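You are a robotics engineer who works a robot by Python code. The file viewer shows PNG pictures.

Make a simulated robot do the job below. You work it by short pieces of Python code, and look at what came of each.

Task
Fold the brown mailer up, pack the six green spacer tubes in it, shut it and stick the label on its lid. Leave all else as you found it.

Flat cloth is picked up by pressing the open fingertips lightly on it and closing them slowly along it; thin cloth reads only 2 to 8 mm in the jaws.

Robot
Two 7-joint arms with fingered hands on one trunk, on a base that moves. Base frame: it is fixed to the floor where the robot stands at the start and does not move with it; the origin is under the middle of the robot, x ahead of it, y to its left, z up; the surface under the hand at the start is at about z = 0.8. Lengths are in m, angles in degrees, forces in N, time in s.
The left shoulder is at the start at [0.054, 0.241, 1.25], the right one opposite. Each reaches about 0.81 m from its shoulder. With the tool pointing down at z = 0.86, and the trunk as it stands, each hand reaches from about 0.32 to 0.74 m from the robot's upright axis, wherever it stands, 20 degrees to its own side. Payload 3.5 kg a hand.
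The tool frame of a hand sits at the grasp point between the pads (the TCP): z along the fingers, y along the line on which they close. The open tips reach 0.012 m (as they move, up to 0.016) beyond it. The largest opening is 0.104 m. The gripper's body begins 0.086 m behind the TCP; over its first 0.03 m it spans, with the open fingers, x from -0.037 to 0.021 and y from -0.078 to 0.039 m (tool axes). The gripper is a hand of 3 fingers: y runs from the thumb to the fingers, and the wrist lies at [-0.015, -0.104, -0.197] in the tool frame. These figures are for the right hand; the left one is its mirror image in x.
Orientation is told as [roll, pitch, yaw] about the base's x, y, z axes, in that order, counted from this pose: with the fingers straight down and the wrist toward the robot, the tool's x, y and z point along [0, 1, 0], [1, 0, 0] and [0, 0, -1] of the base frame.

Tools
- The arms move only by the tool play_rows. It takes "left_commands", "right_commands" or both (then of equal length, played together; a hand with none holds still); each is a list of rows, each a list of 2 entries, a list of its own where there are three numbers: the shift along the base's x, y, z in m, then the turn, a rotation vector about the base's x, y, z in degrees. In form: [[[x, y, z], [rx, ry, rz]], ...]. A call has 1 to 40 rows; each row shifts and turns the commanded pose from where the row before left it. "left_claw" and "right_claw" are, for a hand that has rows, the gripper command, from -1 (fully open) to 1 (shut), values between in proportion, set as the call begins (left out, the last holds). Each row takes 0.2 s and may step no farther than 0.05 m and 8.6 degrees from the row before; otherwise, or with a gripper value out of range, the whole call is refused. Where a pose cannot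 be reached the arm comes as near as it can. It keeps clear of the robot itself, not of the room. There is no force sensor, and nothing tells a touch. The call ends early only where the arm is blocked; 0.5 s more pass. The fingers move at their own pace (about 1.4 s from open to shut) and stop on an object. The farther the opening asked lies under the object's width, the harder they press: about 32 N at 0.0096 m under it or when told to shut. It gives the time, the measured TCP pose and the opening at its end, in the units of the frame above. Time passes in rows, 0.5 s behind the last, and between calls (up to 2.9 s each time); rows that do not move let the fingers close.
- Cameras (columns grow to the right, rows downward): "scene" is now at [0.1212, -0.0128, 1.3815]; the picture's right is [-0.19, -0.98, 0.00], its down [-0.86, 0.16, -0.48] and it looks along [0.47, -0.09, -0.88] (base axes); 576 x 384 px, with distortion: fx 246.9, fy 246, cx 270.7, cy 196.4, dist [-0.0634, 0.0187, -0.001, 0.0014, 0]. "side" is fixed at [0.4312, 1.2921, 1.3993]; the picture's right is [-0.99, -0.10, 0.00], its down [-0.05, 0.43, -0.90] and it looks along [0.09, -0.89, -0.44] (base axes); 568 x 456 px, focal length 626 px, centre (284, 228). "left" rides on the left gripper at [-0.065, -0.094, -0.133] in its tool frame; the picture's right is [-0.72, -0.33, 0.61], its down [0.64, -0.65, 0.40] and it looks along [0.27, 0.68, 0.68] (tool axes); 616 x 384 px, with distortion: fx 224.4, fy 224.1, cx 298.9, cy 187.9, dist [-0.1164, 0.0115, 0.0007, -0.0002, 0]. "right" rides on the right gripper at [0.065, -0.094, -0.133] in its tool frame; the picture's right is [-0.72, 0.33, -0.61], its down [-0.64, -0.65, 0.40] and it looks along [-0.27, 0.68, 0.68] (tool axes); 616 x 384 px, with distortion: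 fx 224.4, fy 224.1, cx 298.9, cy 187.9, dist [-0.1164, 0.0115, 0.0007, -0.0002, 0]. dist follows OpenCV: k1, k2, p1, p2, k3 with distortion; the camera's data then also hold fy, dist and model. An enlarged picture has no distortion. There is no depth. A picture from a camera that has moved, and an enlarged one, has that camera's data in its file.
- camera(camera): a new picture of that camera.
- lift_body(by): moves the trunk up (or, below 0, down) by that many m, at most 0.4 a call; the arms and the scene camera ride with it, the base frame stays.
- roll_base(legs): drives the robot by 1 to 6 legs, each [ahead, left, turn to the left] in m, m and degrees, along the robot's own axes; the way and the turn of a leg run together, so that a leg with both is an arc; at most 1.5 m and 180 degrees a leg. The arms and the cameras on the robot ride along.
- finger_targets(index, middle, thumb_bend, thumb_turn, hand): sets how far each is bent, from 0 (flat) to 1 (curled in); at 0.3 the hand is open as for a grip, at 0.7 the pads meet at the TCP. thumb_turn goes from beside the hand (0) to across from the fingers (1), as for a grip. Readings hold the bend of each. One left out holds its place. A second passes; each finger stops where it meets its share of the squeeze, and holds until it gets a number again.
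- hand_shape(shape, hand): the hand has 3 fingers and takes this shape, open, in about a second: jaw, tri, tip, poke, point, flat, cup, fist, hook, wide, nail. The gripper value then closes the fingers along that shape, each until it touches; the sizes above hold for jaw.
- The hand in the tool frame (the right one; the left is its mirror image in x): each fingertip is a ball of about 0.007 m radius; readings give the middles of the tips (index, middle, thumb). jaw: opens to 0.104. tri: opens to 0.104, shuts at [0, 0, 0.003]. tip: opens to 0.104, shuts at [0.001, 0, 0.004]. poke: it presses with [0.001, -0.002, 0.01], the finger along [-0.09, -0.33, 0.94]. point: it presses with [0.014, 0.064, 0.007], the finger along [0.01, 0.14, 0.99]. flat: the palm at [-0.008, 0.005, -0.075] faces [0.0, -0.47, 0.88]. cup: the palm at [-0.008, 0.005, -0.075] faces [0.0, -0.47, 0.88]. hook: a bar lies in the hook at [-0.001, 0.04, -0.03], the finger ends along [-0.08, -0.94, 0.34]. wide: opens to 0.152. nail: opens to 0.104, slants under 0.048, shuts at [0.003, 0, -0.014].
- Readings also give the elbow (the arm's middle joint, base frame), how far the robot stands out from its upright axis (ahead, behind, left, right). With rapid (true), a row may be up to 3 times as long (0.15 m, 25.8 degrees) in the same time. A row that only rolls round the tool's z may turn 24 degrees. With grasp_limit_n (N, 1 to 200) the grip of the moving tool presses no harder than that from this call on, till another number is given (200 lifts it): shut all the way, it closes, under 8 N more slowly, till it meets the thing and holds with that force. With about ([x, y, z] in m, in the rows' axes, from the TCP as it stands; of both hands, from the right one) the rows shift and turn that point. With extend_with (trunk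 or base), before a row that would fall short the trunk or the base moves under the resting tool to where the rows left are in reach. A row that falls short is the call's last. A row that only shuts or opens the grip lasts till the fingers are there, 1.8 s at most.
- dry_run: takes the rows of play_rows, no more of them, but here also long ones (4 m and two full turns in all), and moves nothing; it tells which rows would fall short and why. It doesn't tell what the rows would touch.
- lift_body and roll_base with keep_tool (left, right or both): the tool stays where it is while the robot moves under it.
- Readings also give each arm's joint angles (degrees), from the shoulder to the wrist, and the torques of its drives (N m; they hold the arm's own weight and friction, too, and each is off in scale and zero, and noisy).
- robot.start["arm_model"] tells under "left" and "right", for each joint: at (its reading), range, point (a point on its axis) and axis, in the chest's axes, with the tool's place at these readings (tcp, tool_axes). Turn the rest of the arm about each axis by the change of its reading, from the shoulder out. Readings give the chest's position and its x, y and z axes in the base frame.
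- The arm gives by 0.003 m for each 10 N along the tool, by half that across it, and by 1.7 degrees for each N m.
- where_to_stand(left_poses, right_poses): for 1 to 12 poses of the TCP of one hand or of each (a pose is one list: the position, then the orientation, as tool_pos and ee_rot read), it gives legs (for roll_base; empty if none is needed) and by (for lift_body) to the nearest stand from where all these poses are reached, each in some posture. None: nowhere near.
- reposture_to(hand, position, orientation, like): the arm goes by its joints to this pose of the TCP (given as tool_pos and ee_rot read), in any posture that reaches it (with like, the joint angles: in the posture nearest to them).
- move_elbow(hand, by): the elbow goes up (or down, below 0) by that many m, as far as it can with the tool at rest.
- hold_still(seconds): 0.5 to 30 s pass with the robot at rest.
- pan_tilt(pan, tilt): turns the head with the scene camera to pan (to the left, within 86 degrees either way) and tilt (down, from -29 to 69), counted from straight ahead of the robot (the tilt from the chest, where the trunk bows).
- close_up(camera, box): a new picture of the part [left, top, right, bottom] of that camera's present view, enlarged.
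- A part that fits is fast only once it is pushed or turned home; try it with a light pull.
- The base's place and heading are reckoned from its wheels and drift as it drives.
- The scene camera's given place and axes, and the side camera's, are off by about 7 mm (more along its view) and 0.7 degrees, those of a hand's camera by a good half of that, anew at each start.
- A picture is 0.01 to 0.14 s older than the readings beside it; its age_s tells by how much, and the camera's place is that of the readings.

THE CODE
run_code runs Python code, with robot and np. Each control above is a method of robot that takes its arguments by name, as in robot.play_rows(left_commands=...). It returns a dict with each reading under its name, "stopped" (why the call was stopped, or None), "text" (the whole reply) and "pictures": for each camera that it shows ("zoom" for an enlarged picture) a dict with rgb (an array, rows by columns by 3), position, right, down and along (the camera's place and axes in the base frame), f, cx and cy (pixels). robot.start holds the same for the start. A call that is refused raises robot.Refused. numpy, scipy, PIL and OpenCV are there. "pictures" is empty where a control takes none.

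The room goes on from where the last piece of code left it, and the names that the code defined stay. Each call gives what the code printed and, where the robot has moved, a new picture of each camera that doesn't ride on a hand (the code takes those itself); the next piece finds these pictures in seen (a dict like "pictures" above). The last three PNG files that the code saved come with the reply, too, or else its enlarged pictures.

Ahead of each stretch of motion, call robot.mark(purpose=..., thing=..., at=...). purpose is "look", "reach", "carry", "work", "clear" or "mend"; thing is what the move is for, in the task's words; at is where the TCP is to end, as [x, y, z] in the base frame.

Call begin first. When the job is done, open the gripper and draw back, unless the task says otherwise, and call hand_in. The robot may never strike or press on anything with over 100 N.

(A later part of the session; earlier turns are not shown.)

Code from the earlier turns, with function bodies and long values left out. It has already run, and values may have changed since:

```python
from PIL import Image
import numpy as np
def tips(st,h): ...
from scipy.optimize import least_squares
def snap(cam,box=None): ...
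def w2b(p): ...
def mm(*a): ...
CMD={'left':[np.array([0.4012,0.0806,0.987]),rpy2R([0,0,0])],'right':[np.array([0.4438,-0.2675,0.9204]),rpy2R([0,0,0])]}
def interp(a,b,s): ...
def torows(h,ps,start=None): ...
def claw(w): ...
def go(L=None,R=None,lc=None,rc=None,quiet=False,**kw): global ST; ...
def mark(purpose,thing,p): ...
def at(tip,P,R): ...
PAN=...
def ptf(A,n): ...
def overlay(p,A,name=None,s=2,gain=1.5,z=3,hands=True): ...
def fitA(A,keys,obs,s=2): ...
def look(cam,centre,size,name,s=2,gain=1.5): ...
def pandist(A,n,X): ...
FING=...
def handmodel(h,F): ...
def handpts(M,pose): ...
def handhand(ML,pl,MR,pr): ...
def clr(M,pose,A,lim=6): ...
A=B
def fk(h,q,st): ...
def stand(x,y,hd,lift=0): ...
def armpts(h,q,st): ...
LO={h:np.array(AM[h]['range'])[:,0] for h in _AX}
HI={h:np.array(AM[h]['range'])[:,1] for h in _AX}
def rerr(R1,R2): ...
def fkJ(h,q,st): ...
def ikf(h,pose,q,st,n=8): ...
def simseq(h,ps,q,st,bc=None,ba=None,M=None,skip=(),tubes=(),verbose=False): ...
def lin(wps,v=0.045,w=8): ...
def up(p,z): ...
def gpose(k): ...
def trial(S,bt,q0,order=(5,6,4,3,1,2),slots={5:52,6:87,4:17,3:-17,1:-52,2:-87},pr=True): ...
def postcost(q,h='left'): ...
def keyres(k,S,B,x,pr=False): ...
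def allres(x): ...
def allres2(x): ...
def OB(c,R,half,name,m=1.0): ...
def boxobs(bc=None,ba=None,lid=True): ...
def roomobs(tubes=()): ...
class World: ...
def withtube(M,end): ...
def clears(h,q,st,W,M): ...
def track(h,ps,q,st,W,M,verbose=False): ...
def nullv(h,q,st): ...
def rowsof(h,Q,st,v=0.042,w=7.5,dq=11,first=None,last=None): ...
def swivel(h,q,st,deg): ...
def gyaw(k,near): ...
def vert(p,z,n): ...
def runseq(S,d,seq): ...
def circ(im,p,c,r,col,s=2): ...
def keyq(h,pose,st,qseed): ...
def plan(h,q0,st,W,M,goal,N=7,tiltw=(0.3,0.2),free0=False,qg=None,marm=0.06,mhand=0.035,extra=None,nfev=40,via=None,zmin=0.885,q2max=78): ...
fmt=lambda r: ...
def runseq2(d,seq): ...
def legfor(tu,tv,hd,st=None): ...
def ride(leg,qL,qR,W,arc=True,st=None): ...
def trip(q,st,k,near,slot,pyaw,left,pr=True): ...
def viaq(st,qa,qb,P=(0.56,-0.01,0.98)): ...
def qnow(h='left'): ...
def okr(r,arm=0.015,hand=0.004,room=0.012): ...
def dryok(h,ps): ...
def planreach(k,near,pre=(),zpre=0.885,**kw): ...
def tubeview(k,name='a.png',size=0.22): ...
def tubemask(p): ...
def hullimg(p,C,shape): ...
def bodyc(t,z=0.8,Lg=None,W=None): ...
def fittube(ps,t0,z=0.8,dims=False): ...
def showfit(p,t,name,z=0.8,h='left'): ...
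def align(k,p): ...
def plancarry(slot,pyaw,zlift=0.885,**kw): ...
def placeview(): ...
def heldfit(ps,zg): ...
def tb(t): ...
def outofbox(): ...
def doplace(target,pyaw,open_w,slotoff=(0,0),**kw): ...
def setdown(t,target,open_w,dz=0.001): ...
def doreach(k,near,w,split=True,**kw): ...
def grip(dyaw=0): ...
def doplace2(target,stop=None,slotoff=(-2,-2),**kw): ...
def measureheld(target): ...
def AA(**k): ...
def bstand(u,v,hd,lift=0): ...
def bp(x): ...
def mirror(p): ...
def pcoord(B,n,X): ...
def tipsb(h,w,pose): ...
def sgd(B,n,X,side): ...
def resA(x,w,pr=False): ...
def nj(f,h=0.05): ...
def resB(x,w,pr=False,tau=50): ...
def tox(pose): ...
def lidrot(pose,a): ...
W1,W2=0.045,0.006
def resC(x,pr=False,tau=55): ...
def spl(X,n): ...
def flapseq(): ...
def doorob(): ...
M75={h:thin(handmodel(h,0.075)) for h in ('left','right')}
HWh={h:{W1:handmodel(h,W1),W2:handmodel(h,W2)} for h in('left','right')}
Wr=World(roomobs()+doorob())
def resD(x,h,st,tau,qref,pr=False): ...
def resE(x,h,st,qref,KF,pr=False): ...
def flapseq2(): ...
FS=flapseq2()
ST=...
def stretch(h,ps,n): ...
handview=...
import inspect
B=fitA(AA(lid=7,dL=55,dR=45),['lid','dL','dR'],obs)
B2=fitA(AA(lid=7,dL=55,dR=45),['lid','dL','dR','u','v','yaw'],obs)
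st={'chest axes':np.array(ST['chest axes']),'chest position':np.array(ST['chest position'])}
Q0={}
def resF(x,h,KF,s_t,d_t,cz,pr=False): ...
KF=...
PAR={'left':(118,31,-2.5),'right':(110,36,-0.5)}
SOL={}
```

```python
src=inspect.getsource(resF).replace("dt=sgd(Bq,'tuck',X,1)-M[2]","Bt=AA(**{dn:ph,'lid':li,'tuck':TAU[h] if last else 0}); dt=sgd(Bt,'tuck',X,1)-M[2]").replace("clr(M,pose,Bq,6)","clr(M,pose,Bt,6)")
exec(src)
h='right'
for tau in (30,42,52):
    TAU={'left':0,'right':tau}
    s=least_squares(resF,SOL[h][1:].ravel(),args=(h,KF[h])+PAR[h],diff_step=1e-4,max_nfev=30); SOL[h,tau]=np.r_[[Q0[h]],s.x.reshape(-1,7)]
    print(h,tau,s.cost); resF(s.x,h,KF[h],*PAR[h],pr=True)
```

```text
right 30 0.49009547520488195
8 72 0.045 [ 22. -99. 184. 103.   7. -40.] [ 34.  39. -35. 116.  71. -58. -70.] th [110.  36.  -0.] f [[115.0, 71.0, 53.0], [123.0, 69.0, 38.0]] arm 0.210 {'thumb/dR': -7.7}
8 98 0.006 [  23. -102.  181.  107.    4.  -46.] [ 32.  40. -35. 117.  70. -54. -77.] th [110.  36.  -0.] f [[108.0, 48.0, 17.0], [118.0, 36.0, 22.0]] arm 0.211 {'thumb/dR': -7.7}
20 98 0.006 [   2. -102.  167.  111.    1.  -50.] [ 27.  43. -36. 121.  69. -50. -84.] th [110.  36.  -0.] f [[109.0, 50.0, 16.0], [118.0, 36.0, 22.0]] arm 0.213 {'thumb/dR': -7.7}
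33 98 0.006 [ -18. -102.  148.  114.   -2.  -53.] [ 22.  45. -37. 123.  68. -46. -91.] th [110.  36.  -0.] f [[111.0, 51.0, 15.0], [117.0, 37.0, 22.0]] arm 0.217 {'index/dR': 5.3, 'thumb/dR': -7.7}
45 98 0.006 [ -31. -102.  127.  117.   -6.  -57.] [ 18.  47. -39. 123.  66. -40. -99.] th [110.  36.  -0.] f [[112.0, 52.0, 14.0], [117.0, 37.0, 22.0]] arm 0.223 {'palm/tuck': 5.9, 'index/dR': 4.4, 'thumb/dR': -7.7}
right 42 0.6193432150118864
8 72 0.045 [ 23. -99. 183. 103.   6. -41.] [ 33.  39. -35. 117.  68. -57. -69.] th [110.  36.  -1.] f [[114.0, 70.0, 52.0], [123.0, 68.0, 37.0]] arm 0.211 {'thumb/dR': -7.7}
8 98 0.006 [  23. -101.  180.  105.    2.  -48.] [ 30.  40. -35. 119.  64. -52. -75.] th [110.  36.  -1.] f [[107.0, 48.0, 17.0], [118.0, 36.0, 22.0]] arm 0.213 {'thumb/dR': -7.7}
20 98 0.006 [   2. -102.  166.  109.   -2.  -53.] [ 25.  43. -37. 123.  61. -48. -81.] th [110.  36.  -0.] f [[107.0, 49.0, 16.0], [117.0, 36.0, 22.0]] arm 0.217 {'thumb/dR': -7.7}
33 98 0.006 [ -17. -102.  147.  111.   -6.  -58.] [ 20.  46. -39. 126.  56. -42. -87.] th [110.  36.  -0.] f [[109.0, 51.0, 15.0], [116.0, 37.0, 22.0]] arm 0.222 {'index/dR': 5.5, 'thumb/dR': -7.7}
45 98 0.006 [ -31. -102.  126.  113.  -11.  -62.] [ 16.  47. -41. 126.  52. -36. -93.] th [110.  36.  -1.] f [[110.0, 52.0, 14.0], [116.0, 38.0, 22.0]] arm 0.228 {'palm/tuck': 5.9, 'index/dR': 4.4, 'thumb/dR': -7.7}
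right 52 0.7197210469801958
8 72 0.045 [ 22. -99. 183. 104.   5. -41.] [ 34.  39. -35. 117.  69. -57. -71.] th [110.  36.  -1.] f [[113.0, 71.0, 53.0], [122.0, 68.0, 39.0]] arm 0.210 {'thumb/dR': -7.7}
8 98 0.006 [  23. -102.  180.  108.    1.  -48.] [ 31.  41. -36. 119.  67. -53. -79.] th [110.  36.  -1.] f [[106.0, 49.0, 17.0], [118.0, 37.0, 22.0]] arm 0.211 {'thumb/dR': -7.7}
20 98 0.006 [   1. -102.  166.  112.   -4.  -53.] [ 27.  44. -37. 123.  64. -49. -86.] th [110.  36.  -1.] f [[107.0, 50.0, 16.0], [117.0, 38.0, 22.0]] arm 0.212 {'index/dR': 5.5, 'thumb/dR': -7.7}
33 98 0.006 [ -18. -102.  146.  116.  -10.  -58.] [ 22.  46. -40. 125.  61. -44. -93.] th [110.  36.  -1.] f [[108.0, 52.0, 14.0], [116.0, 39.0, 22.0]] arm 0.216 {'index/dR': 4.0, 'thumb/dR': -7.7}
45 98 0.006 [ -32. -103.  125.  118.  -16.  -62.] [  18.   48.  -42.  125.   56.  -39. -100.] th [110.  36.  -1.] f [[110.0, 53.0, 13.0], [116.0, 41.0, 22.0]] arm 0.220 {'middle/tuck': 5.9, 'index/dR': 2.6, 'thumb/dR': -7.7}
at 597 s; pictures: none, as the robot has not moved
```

```python
KF={'left':[(7.8,78,W1),(8,98,W1),(21,98,W1),(35,98,W1),(49,98,W1)],'right':[(7.8,72,W1),(8,98,W2),(21,98,W2),(35,98,W2),(49,98,W2)]}
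TAU={'left':0,'right':45}
for h,x0 in (('left',SOL['left']),('right',SOL['right',42])):
    s=least_squares(resF,x0[1:].ravel(),args=(h,KF[h])+PAR[h],diff_step=1e-4,max_nfev=30); SOL[h]=np.r_[[Q0[h]],s.x.reshape(-1,7)]
    print(h,s.cost); resF(s.x,h,KF[h],*PAR[h],pr=True)
def seg(a,b,n): return [tuple(interp(a,b,s)) for s in np.arange(1,n+1)/n]
G={}
for h in ('left','right'):
    K=[fk(h,q,st)[:2] for q in SOL[h]]
    G[h]={'a':seg(CMD[h],K[1],3),'b':seg(K[1],K[2],3),'c':seg(K[2],K[3],3)+seg(K[3],K[4],3)+seg(K[4],K[5],3)}
    ps=G[h]['a']+G[h]['b']+G[h]['c']
    print(dryok(h,ps),track(h,ps,Q0[h],st,Wr,M75[h] if isinstance(M75,dict) else M75)[:2])
```

```text
left 0.8799425094044735
8 78 0.045 [ 34.  94. 187. -88.  -4.  24.] [  98.   43. -107.  112.   74.  -37.  -21.] th [118.  31.  -2.] f [[111.0, 66.0, 35.0], [115.0, 66.0, 18.0]] arm 0.145 {'thumb/dL': -5.7}
8 98 0.045 [ 28.  84. 185. -94.  -6.  31.] [  97.   43. -108.  116.   63.  -36.  -20.] th [118.  31.  -3.] f [[109.0, 56.0, 43.0], [115.0, 54.0, 27.0]] arm 0.139 {'thumb/dL': -5.7}
21 98 0.045 [   1.   85.  170. -100.  -10.   36.] [  95.   45. -109.  122.   53.  -36.  -21.] th [118.  31.  -2.] f [[110.0, 58.0, 51.0], [114.0, 54.0, 35.0]] arm 0.121 {'thumb/dL': -5.7}
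35 98 0.045 [ -24.   86.  148. -106.  -13.   40.] [  90.   47. -111.  127.   42.  -37.  -22.] th [118.  31.  -3.] f [[114.0, 61.0, 59.0], [116.0, 54.0, 43.0]] arm 0.097 {'thumb/dL': -5.7}
49 98 0.045 [ -43.   87.  121. -111.  -17.   44.] [  85.   48. -113.  129.   30.  -36.  -25.] th [118.  31.  -3.] f [[121.0, 64.0, 65.0], [120.0, 56.0, 49.0]] arm 0.071 {'palm/tuck': 5.9, 'thumb/dL': -5.7}
right 0.7953816388386562
8 72 0.045 [ 22. -99. 183. 103.   5. -42.] [ 33.  39. -35. 118.  67. -56. -70.] th [110.  36.  -1.] f [[113.0, 70.0, 52.0], [122.0, 68.0, 38.0]] arm 0.211 {'thumb/dR': -7.7}
8 98 0.006 [  23. -101.  180.  106.    1.  -50.] [ 30.  41. -36. 120.  63. -51. -76.] th [110.  36.  -1.] f [[106.0, 48.0, 17.0], [118.0, 36.0, 22.0]] arm 0.214 {'thumb/dR': -7.7}
21 98 0.006 [   0. -102.  165.  110.   -4.  -56.] [ 24.  44. -37. 124.  59. -46. -83.] th [110.  36.  -0.] f [[107.0, 50.0, 16.0], [117.0, 37.0, 22.0]] arm 0.217 {'thumb/dR': -7.7}
35 98 0.006 [ -20. -102.  143.  112.  -10.  -61.] [ 19.  46. -40. 126.  54. -40. -90.] th [110.  36.  -0.] f [[108.0, 51.0, 15.0], [116.0, 38.0, 22.0]] arm 0.223 {'index/dR': 4.9, 'thumb/dR': -7.7}
49 98 0.006 [ -35. -102.  117.  114.  -15.  -66.] [ 14.  47. -42. 125.  48. -33. -97.] th [110.  36.  -1.] f [[110.0, 53.0, 14.0], [116.0, 39.0, 22.0]] arm 0.230 {'palm/tuck': 5.9, 'index/dR': 3.6, 'thumb/dR': -7.7}
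True (array([  84.928 ,   48.2235, -113.1361,  128.6851,   29.8195,  -36.2327,  -24.516 ]), {'err': 0.046, 'arm': 0.072, 'hand': 0.129, 'room': 0.129, 'q4': 109.127, 'lim': 15.315, 'dq': 3.944, 'ka': 'card', 'kh': 'card', 'kr': 'card'})
True (array([ 13.9903,  47.4464, -42.4011, 125.4113,  48.0303, -33.141 , -97.3124]), {'err': 0.033, 'arm': 0.208, 'hand': 0.255, 'room': 0.255, 'q4': 114.827, 'lim': 17.816, 'dq': 2.45, 'ka': 'door', 'kh': 'door', 'kr': 'door'})
at 597 s; pictures: scene, side
```

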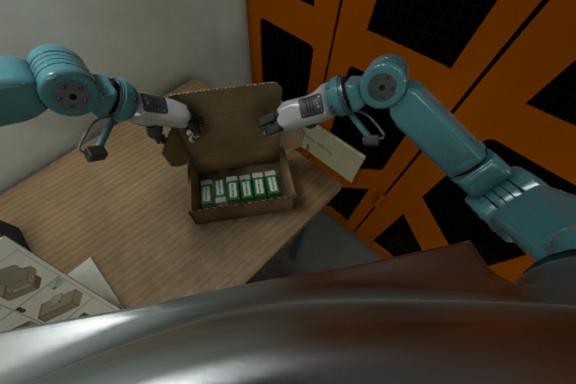

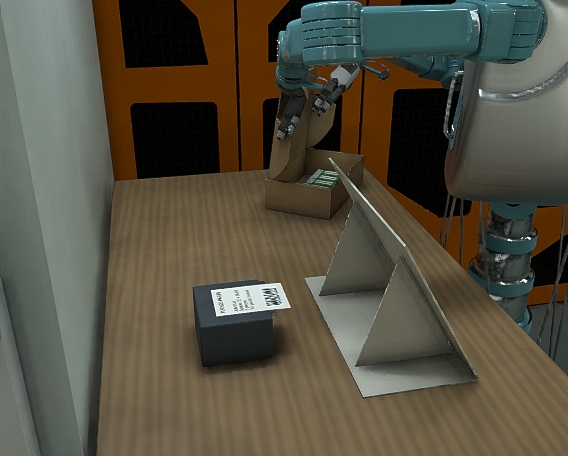

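```python
mark('work','dust flaps of the mailer',G['left']['b'][-1][0])
ok=go(G['left']['a'],G['right']['a'],quiet=True)
if ok: go(G['left']['b'],G['right']['b'],rc=claw(W2))
B=AA(lid=8,dL=98,dR=98)
p1=look('scene',mm(30,0,150),0.5,None); pS=look('side',mm(30,0,130),0.5,None); pL=snap('left'); pR=snap('right')
handview(p1,'a1.png',B); handview(pS,'a2.png',B,gain=1.3)
im=np.vstack([overlay(pL,B),overlay(pR,B)]); Image.fromarray(im).save('a3.png')
for h,n in (('left','dL'),('right','dR')):
    T=w2b(tips(ST,h))*1000
    print(h,'flap coords',pcoord(B,n,T).round(1).tolist(),ST[h+'_fingertips'])
```

```text
left tcp(box) [ 28.8  84.7 185.8] dev [0.4 0.7 0.5] rotdev [-0.5  0.   0.2] w 0.0439 jaw [0.53, 0.53, 0.54, 1.0]
    tips(box) [[23.5, 55.4, 176.2], [38.7, 54.7, 185.8], [31.5, 113.9, 186.4]] q [97.7, 43.6, -108.4, 116.2, 62.9, -35.2, -19.8]
right tcp(box) [  23.  -102.7  181.3] dev [ 0.  -1.3  1.3] rotdev [-0.  -0.2  0.1] w 0.0224 jaw [0.7, 0.69, 0.55, 1.0]
    tips(box) [[19.2, -95.4, 174.8], [29.3, -90.2, 188.6], [32.3, -127.2, 178.2]] q [29.7, 40.9, -35.8, 120.0, 63.2, -50.9, -76.9]
left flap coords [[260.5, 162.8, 54.2], [267.8, 146.7, 57.2], [269.4, 145.5, -2.4]] [[-0.0064, 0.0304, 0.0036], [0.0115, 0.0292, 0.0035], [-0.0005, -0.0292, 0.0026]]
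right flap coords [[259.6, -161.7, 14.0], [271.9, -150.6, 20.8], [261.2, -144.0, -15.7]] [[0.0061, 0.008, 0.003], [-0.0116, 0.0104, 0.0027], [0.0007, -0.0261, 0.0035]]
at 600 s; pictures: scene, side, a1.png, a2.png, a3.png
```

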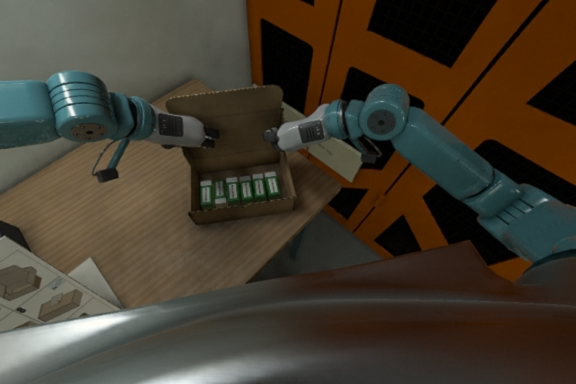

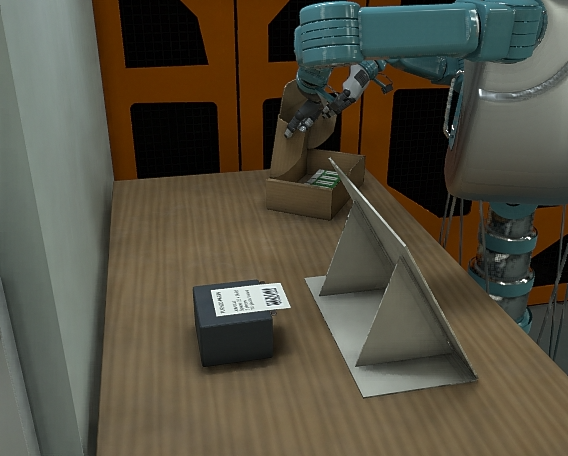

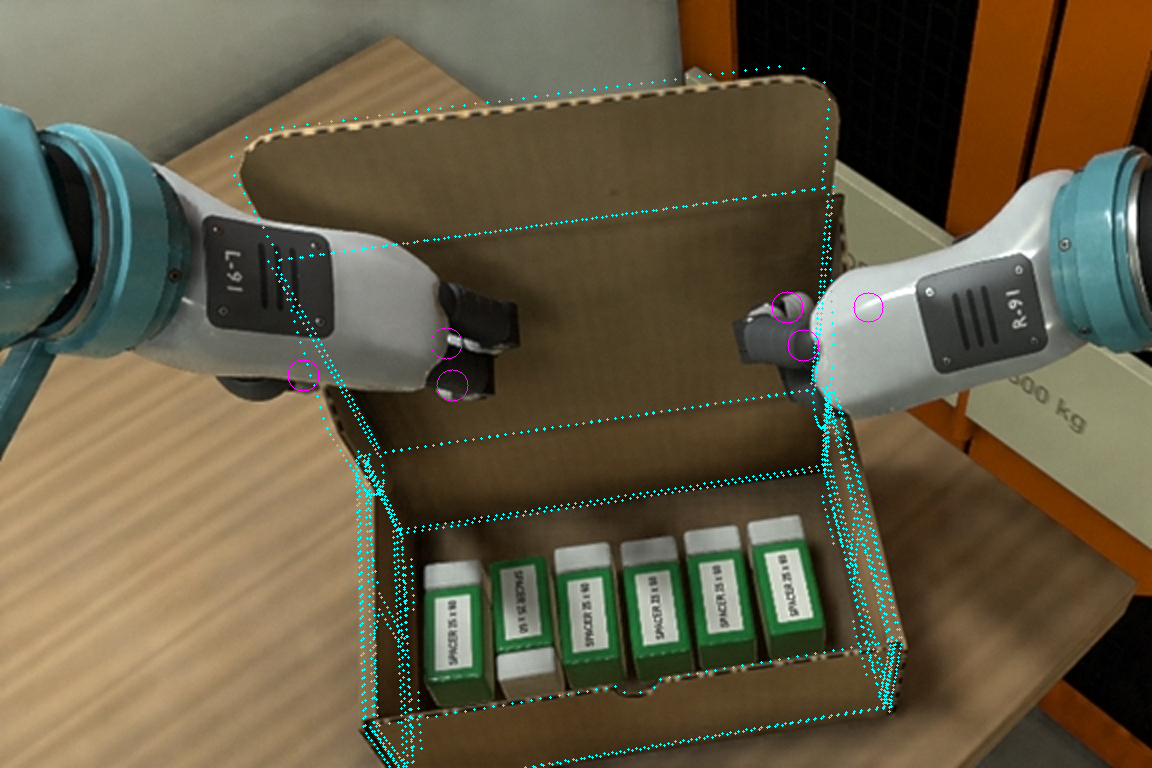

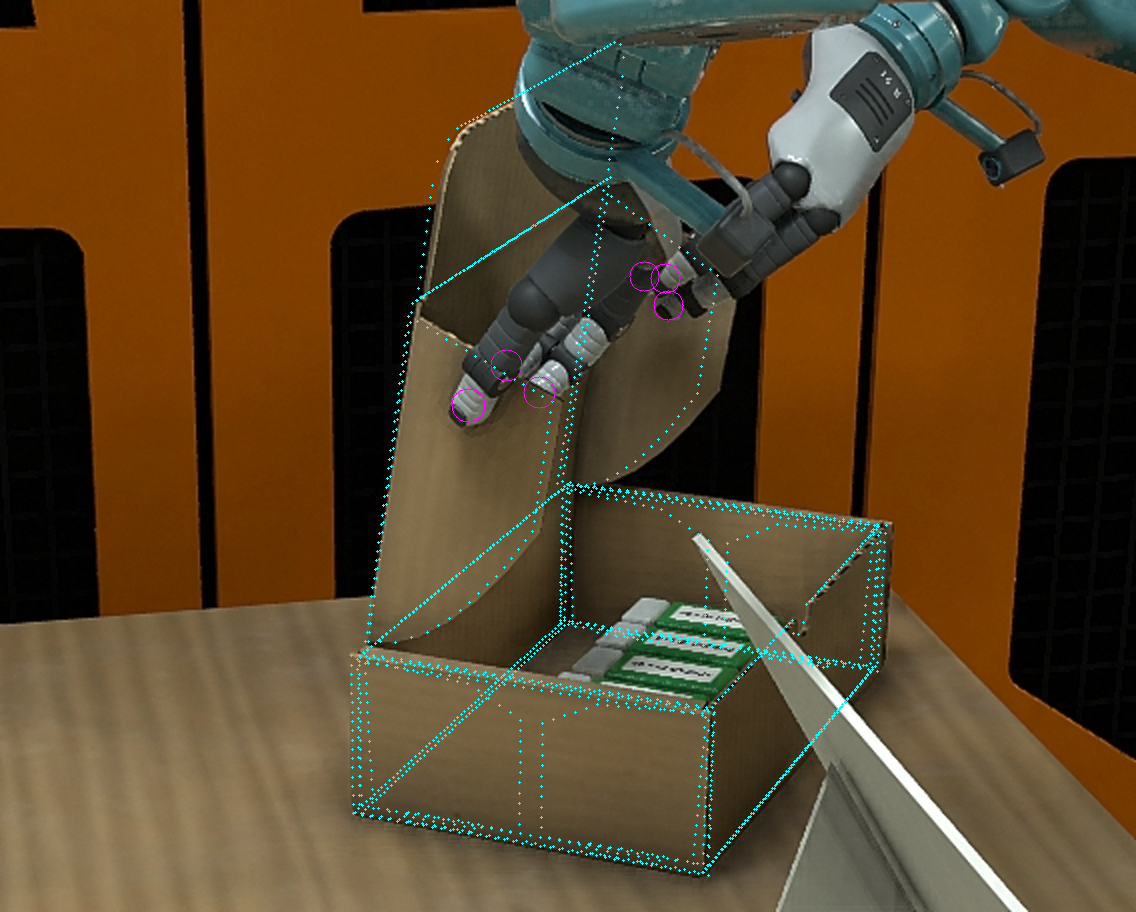

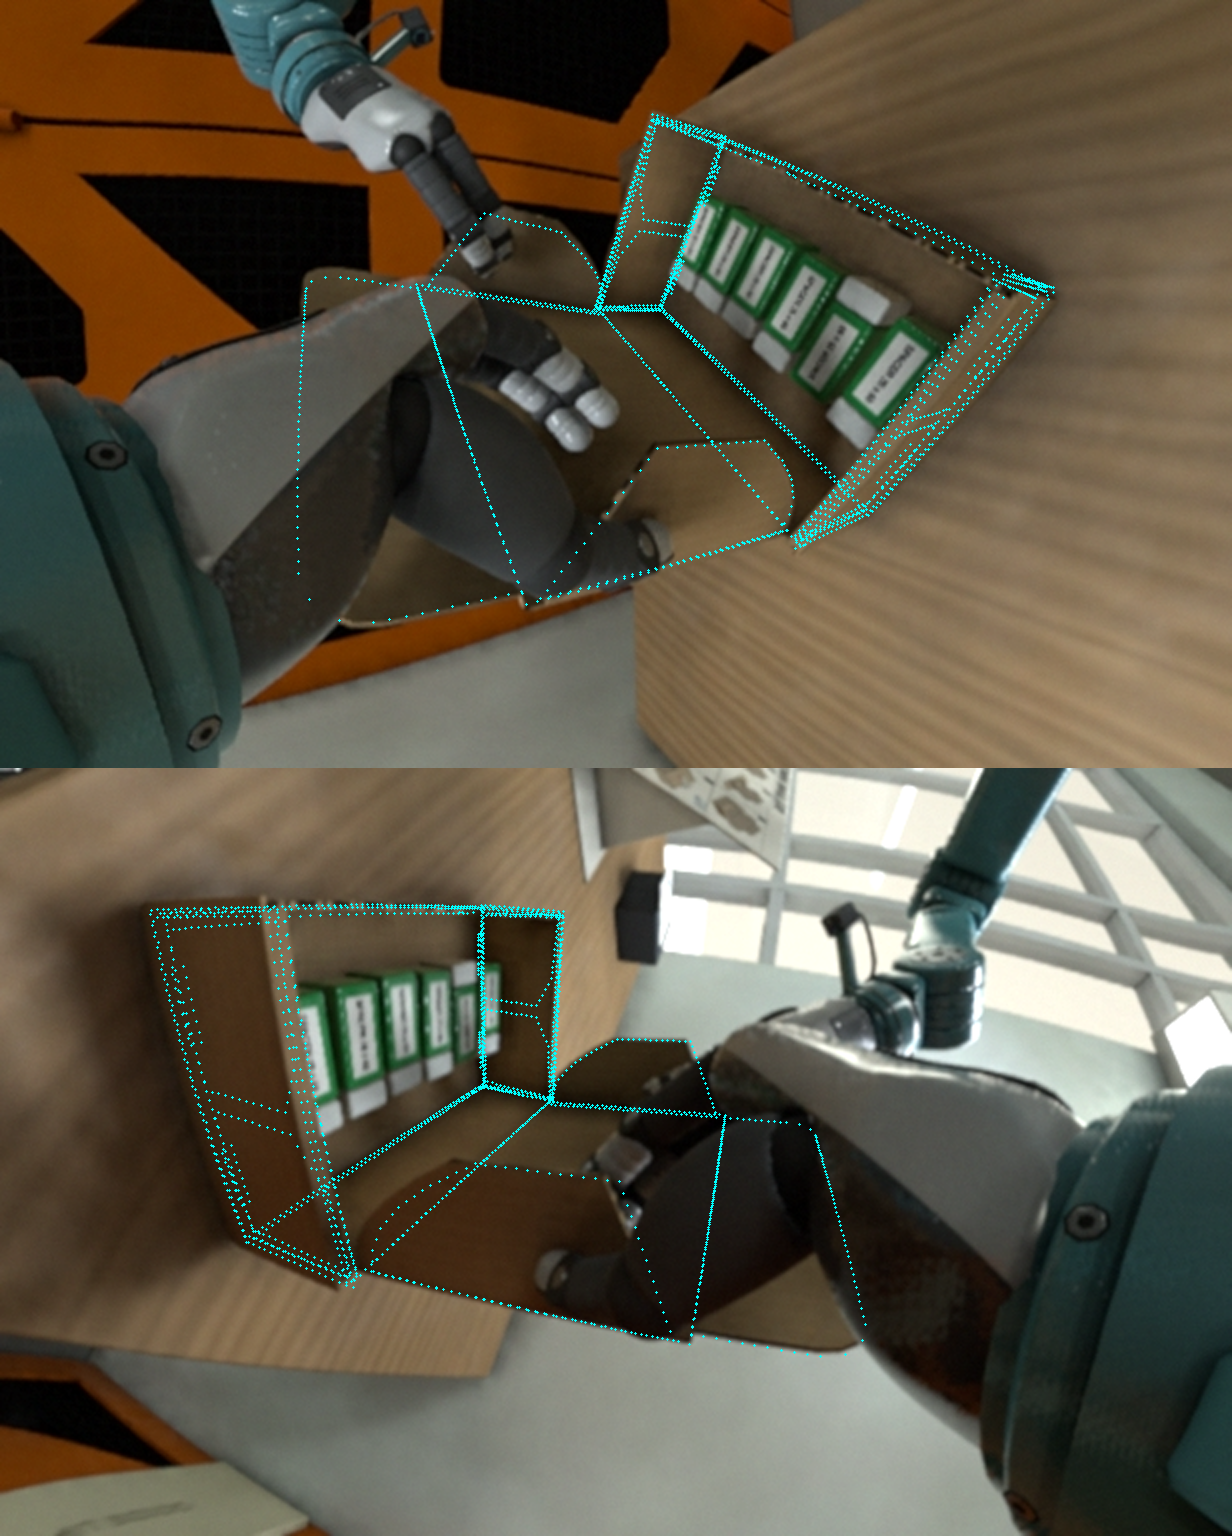

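```python
Image.fromarray(overlay(p1,None,gain=1.8)).save('a1.png'); Image.fromarray(overlay(pS,None,gain=1.4)).save('a2.png')
Image.fromarray(np.vstack([overlay(pL,None,gain=1.9),overlay(pR,None,gain=2.2)])).save('a3.png')
```

```text
at 600 s; pictures: a1.png, a2.png, a3.png
```

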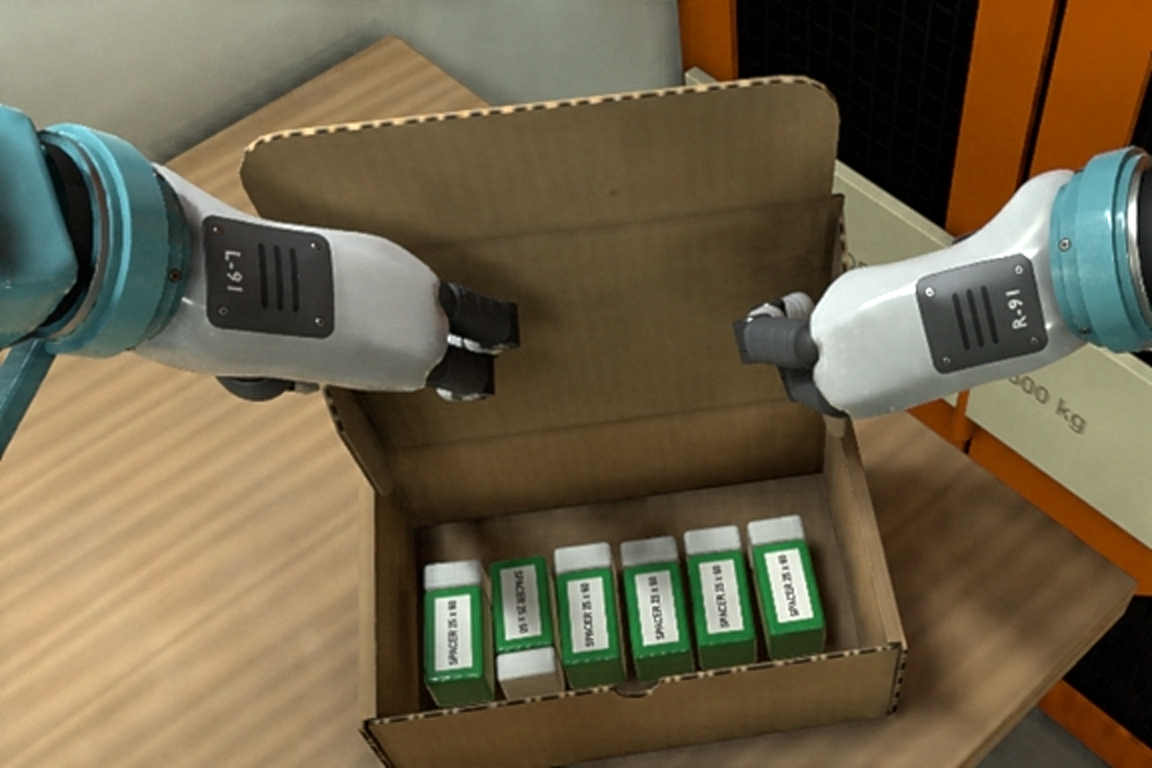

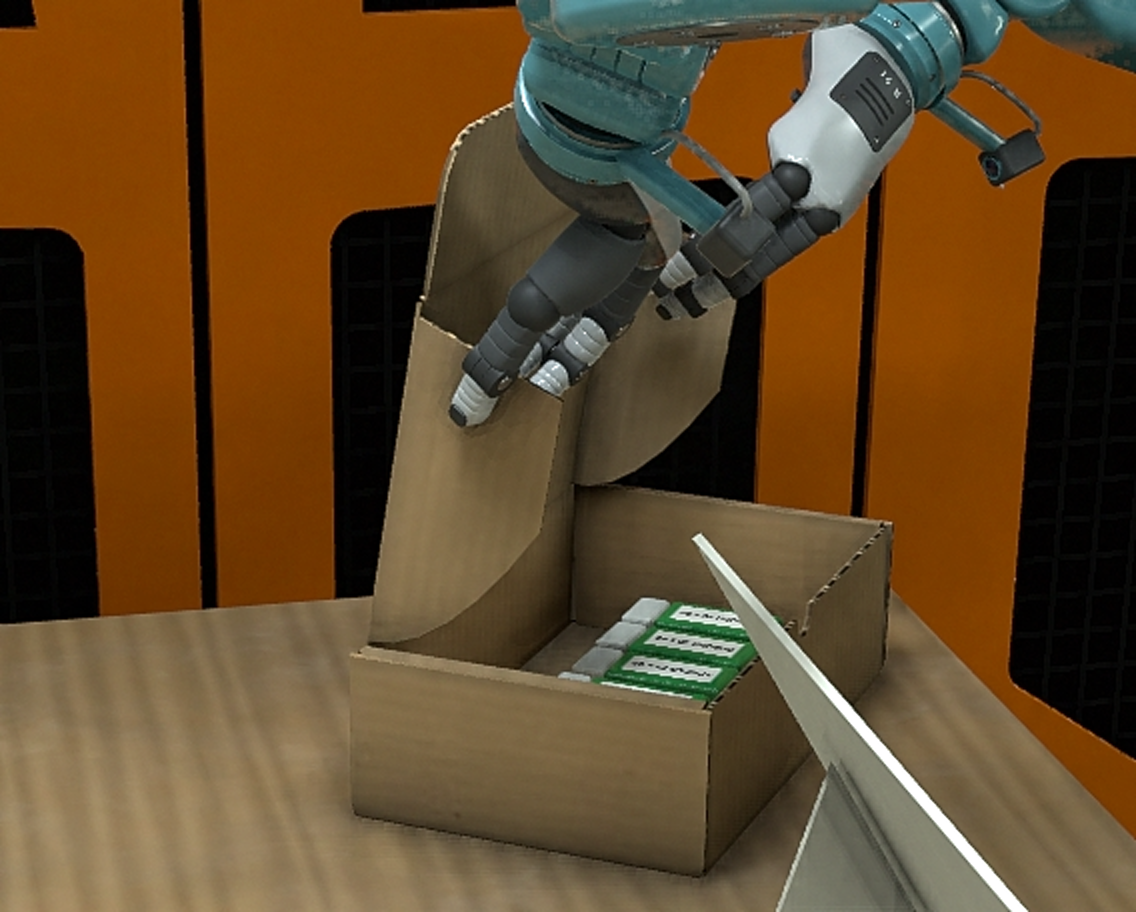

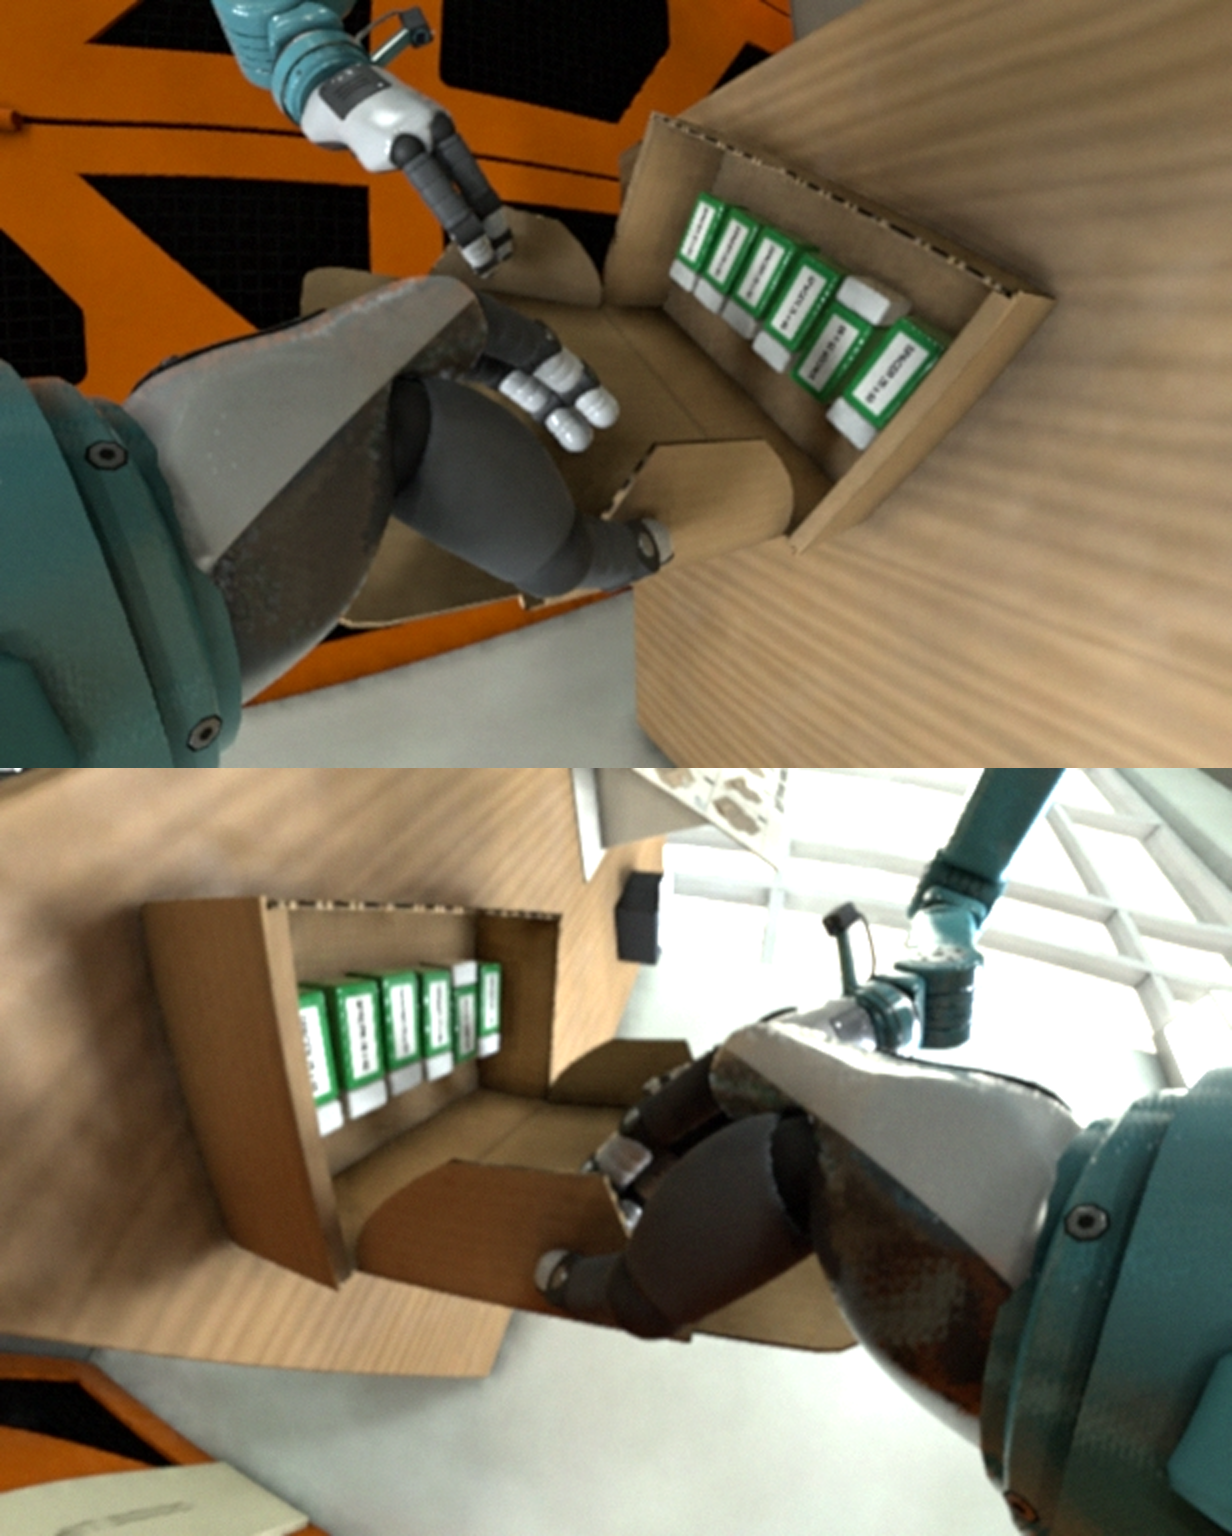

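```python
for n in ('oL','oR','F'): print(n,PAN[n][3])
obs=[(p1,'dL',(219.7,178),(386,494)),(p1,'dR',(219.7,-178),(843,435)),(p1,'dR',(299,-114.3),(840,196)),
(pS,'dL',(276.5,178),(563,399)),(pS,'dL',(219.7,178),(541,531)),(pS,'dL',(299,114.3),(417,315)),(pS,'dR',(219.7,-178),(720,389)),
(pL,'dL',(276.5,178),(654,445)),(pL,'dL',(219.7,178),(762,440)),(pL,'dR',(219.7,-178),(562,222)),(pL,'dL',(154.5,114.3),(786,536)),(pL,'dR',(154.5,-114.3),(601,306)),
(pR,'dR',(276.5,-178),(607,408)),(pR,'dR',(219.7,-178),(454,392)),(pR,'dL',(276.5,178),(686,272)),(pR,'dL',(219.7,178),(615,271)),(pR,'dR',(299,-114.3),(691,572)),(pR,'dR',(154.5,-114.3),(356,503)),(pR,'dL',(154.5,114.3),(551,331))]
B=fitA(AA(lid=8,dL=98,dR=88),['lid','dL','dR','u','v','yaw'],obs)
handview(p1,'a1.png',B); handview(pS,'a2.png',B,gain=1.3)
Image.fromarray(np.vstack([overlay(pL,B),overlay(pR,B)])).save('a3.png')
for h,n in (('left','dL'),('right','dR')):
    T=w2b(tips(ST,h))*1000
    print(h,'flap coords',pcoord(B,n,T).round(1).tolist(),ST[h+'_fingertips'])
```

```text
oL [(-80.5, 125.5), (80.5, 125.5), (80.5, 198.3), (-80.5, 198.3)]
oR [(-80.5, -125.5), (80.5, -125.5), (80.5, -198.3), (-80.5, -198.3)]
F [(-79, 122.3), (-79, -122.3), (-151.3, -122.3), (-151.3, -10.5), (-144, -7), (-141, 0), (-144, 7), (-151.3, 10.5), (-151.3, 122.3)]
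{'lid': 8.4, 'dL': 101.1, 'dR': 91.0, 'u': -3.2, 'v': -0.7, 'yaw': -0.9} res [3.8 1.5 3.9 1.5 1.1 1.  2.4 3.3 4.  2.6 6.1 2.7 1.8 2.3 2.6 0.8 6.4 5.8 4.2]
left flap coords [[260.4, 162.4, 51.0], [267.6, 146.4, 54.6], [269.4, 142.8, -4.9]] [[-0.0064, 0.0304, 0.0036], [0.0115, 0.0292, 0.0035], [-0.0005, -0.0292, 0.0026]]
right flap coords [[259.3, -154.4, 20.8], [271.5, -142.6, 26.4], [260.7, -140.0, -10.5]] [[0.0061, 0.008, 0.003], [-0.0116, 0.0104, 0.0027], [0.0007, -0.0261, 0.0035]]
at 600 s; pictures: a1.png, a2.png, a3.png
```

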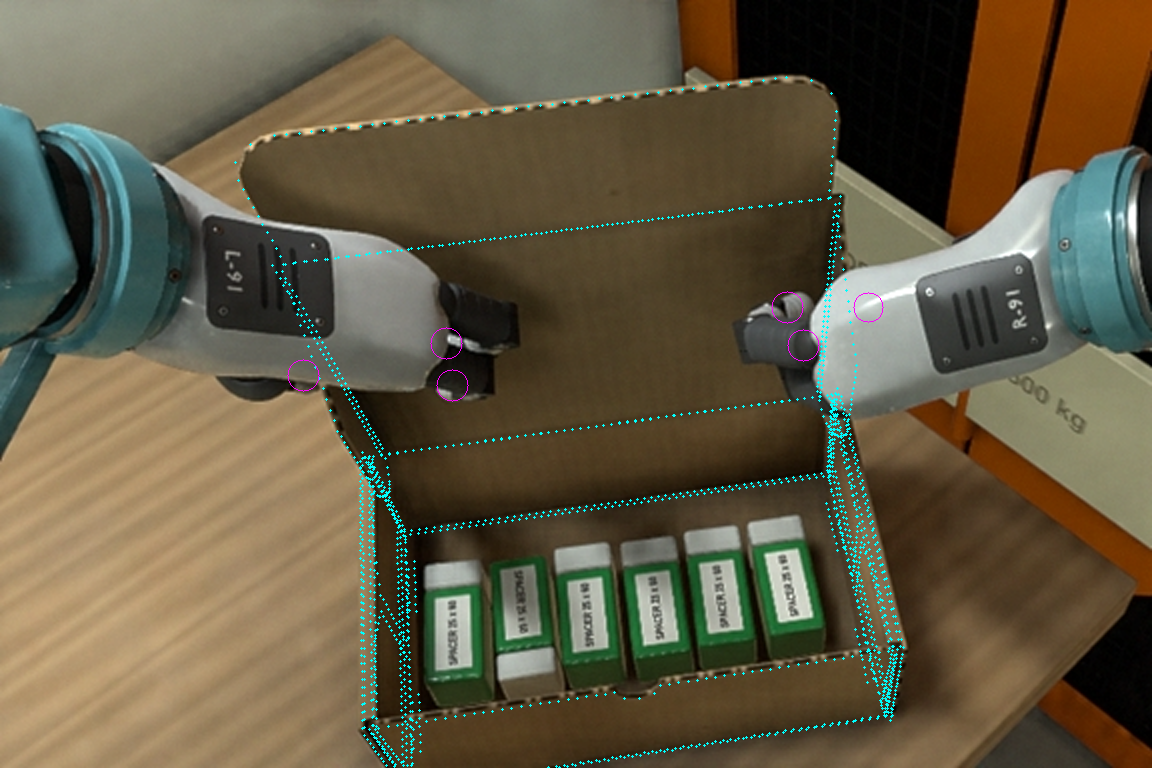

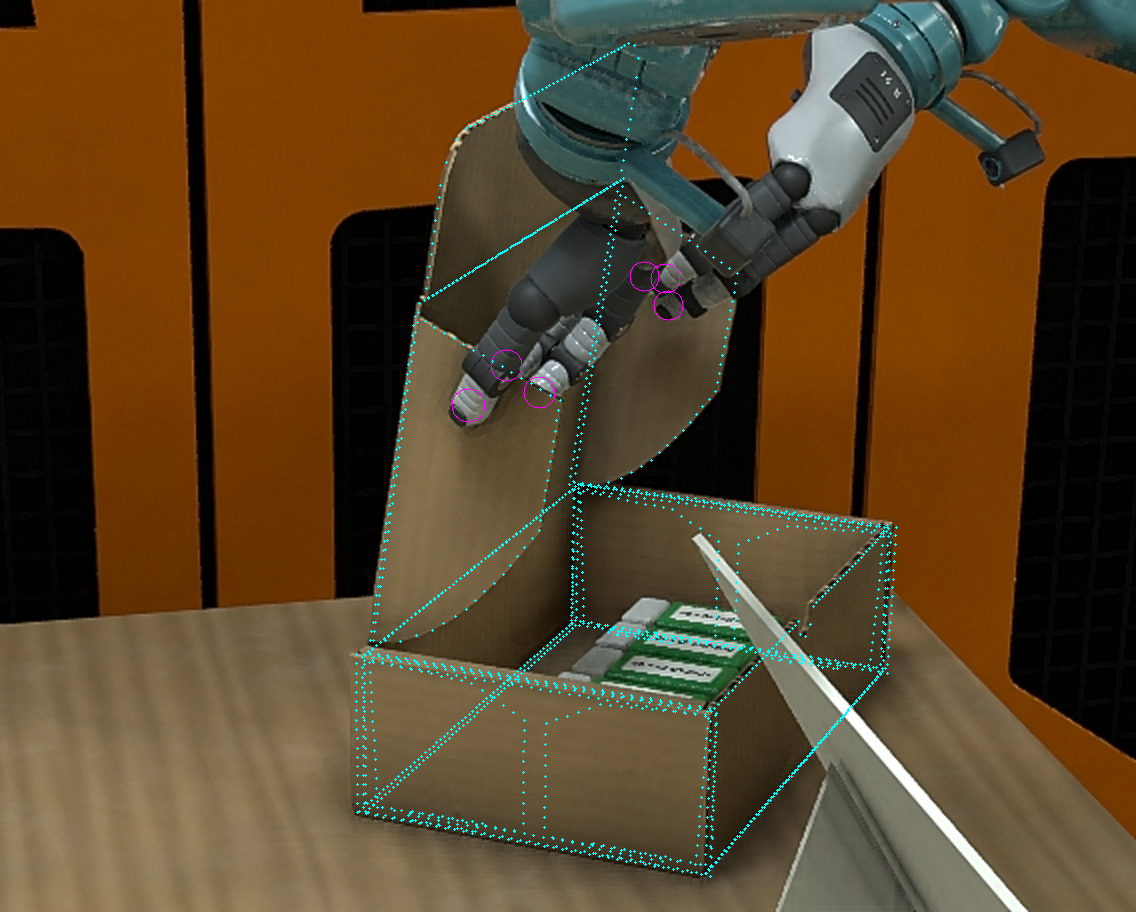

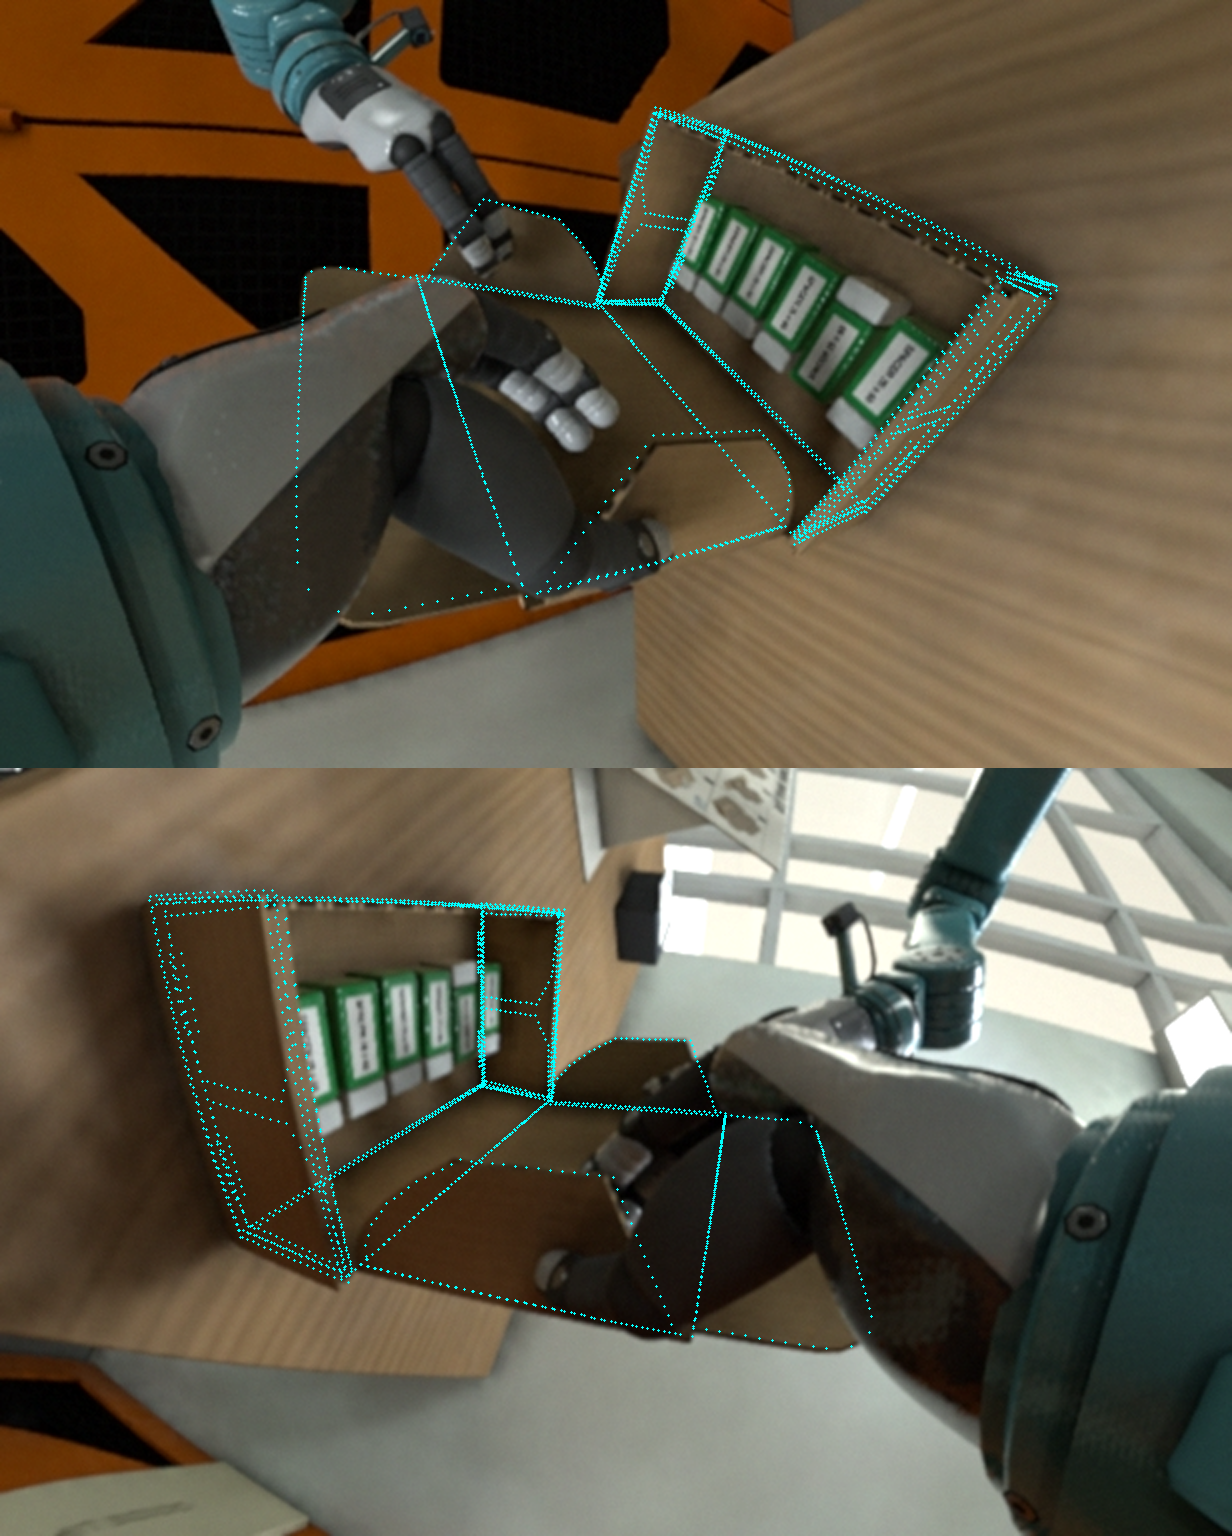

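```python
A.update(u=-3.0,v=-0.7,yaw=-0.8)
def mixmodel(h,wf,wt):
    F={k:np.array(FING['shut'][k])*(1-w/0.104)+np.array(FING['open'][k])*w/0.104 for k,w in (('i',wf),('m',wf),('t',wt))}; return handmodel(h,F)
MRc=mixmodel('right',0.005,0.036); MLc=handmodel('left',0.044)
def lidpt(c,li): R,t=ptf(AA(lid=li),'lid'); return R@c+t
LI=np.r_[10,np.linspace(13,49,9)]; C={}
for h in ('left','right'):
    tip=np.array(ST[h+'_fingertips'][2]); P0=w2b(CMD[h][0]+CMD[h][1]@tip)*1000; c0=pcoord(AA(lid=8.4),'lid',P0); print(h,c0.round(1))
    K=[fk(h,q,st)[:2] for q in SOL[h][2:]]; ks=[8,21,35,49]; ps=[]
    for li in LI:
        j=min(2,np.searchsorted(ks,li)-1); R=interp(K[j],K[j+1],(li-ks[j])/(ks[j+1]-ks[j]))[1]
        c=c0+(np.array([0,4,0.5]) if h=='right' else 0); ps.append(at(tip,mm(lidpt(c,li)),R))
    C[h]=ps; M=MLc if h=='left' else MRc
    for li,p in list(zip(LI,ps))[::3]: print(li,tox(p).round(0),clr(M,p,AA(lid=li,dL=100,dR=99,tuck=40 if (li==49 and h=='right') else 0),8))
    print(track(h,ps,qnow(h),st,Wr,M75[h] if isinstance(M75,dict) else M75)[:2])
print(handhand(MLc,C['left'][-1],MRc,C['right'][-1]))
print(robot.dry_run(left_commands=torows('left',C['left']),right_commands=torows('right',C['right']))['text'][:200])
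```

```text
left [269.2 114.3  31.1]
10.0 [ 25.  84. 184. -95.  -7.  32.] {'thumb/dL': -4.3}
22.0 [  -0.   85.  169. -100.  -10.   36.] {'thumb/dL': -4.4}
35.5 [ -24.   86.  148. -106.  -13.   40.] {'thumb/dL': -4.5}
49.0 [ -42.   88.  122. -111.  -17.   44.] {'palm/tuck': 3.5, 'thumb/dL': -4.5}
(array([  85.658 ,   48.2681, -113.5927,  128.7967,   30.0552,  -36.0278,  -24.3261]), {'err': 0.047, 'arm': 0.073, 'hand': 0.129, 'room': 0.129, 'q4': 116.973, 'lim': 15.203, 'dq': 3.845, 'ka': 'card', 'kh': 'card', 'kr': 'card'})
right [ 259.4 -124.6   28.1]
10.0 [ 19. -97. 178. 106.  -0. -51.] {'thumb/dR': 0.5}
22.0 [ -2. -98. 164. 110.  -5. -56.] {'thumb/dR': 0.4}
35.5 [-23. -98. 144. 113. -10. -61.] {'thumb/dR': 0.4}
49.0 [-38. -99. 120. 114. -15. -66.] {'palm/tuck': 5.7, 'index/dR': 6.5, 'thumb/dR': 0.4}
(array([ 13.8631,  47.1866, -42.6938, 126.3557,  46.2574, -33.7374, -95.7017]), {'err': 0.036, 'arm': 0.215, 'hand': 0.281, 'room': 0.281, 'q4': 120.876, 'lim': 17.014, 'dq': 2.349, 'ka': 'door', 'kh': 'door', 'kr': 'door'})
92.0
every row is in reach
left fingertips at the last pose, as now bent (base frame): [[0.466, -0.063, 0.908], [0.475, -0.072, 0.919], [0.503, -0.021, 0.93]]
right fingertips at the last pose, as now bent
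at 600 s; pictures: scene, side
```

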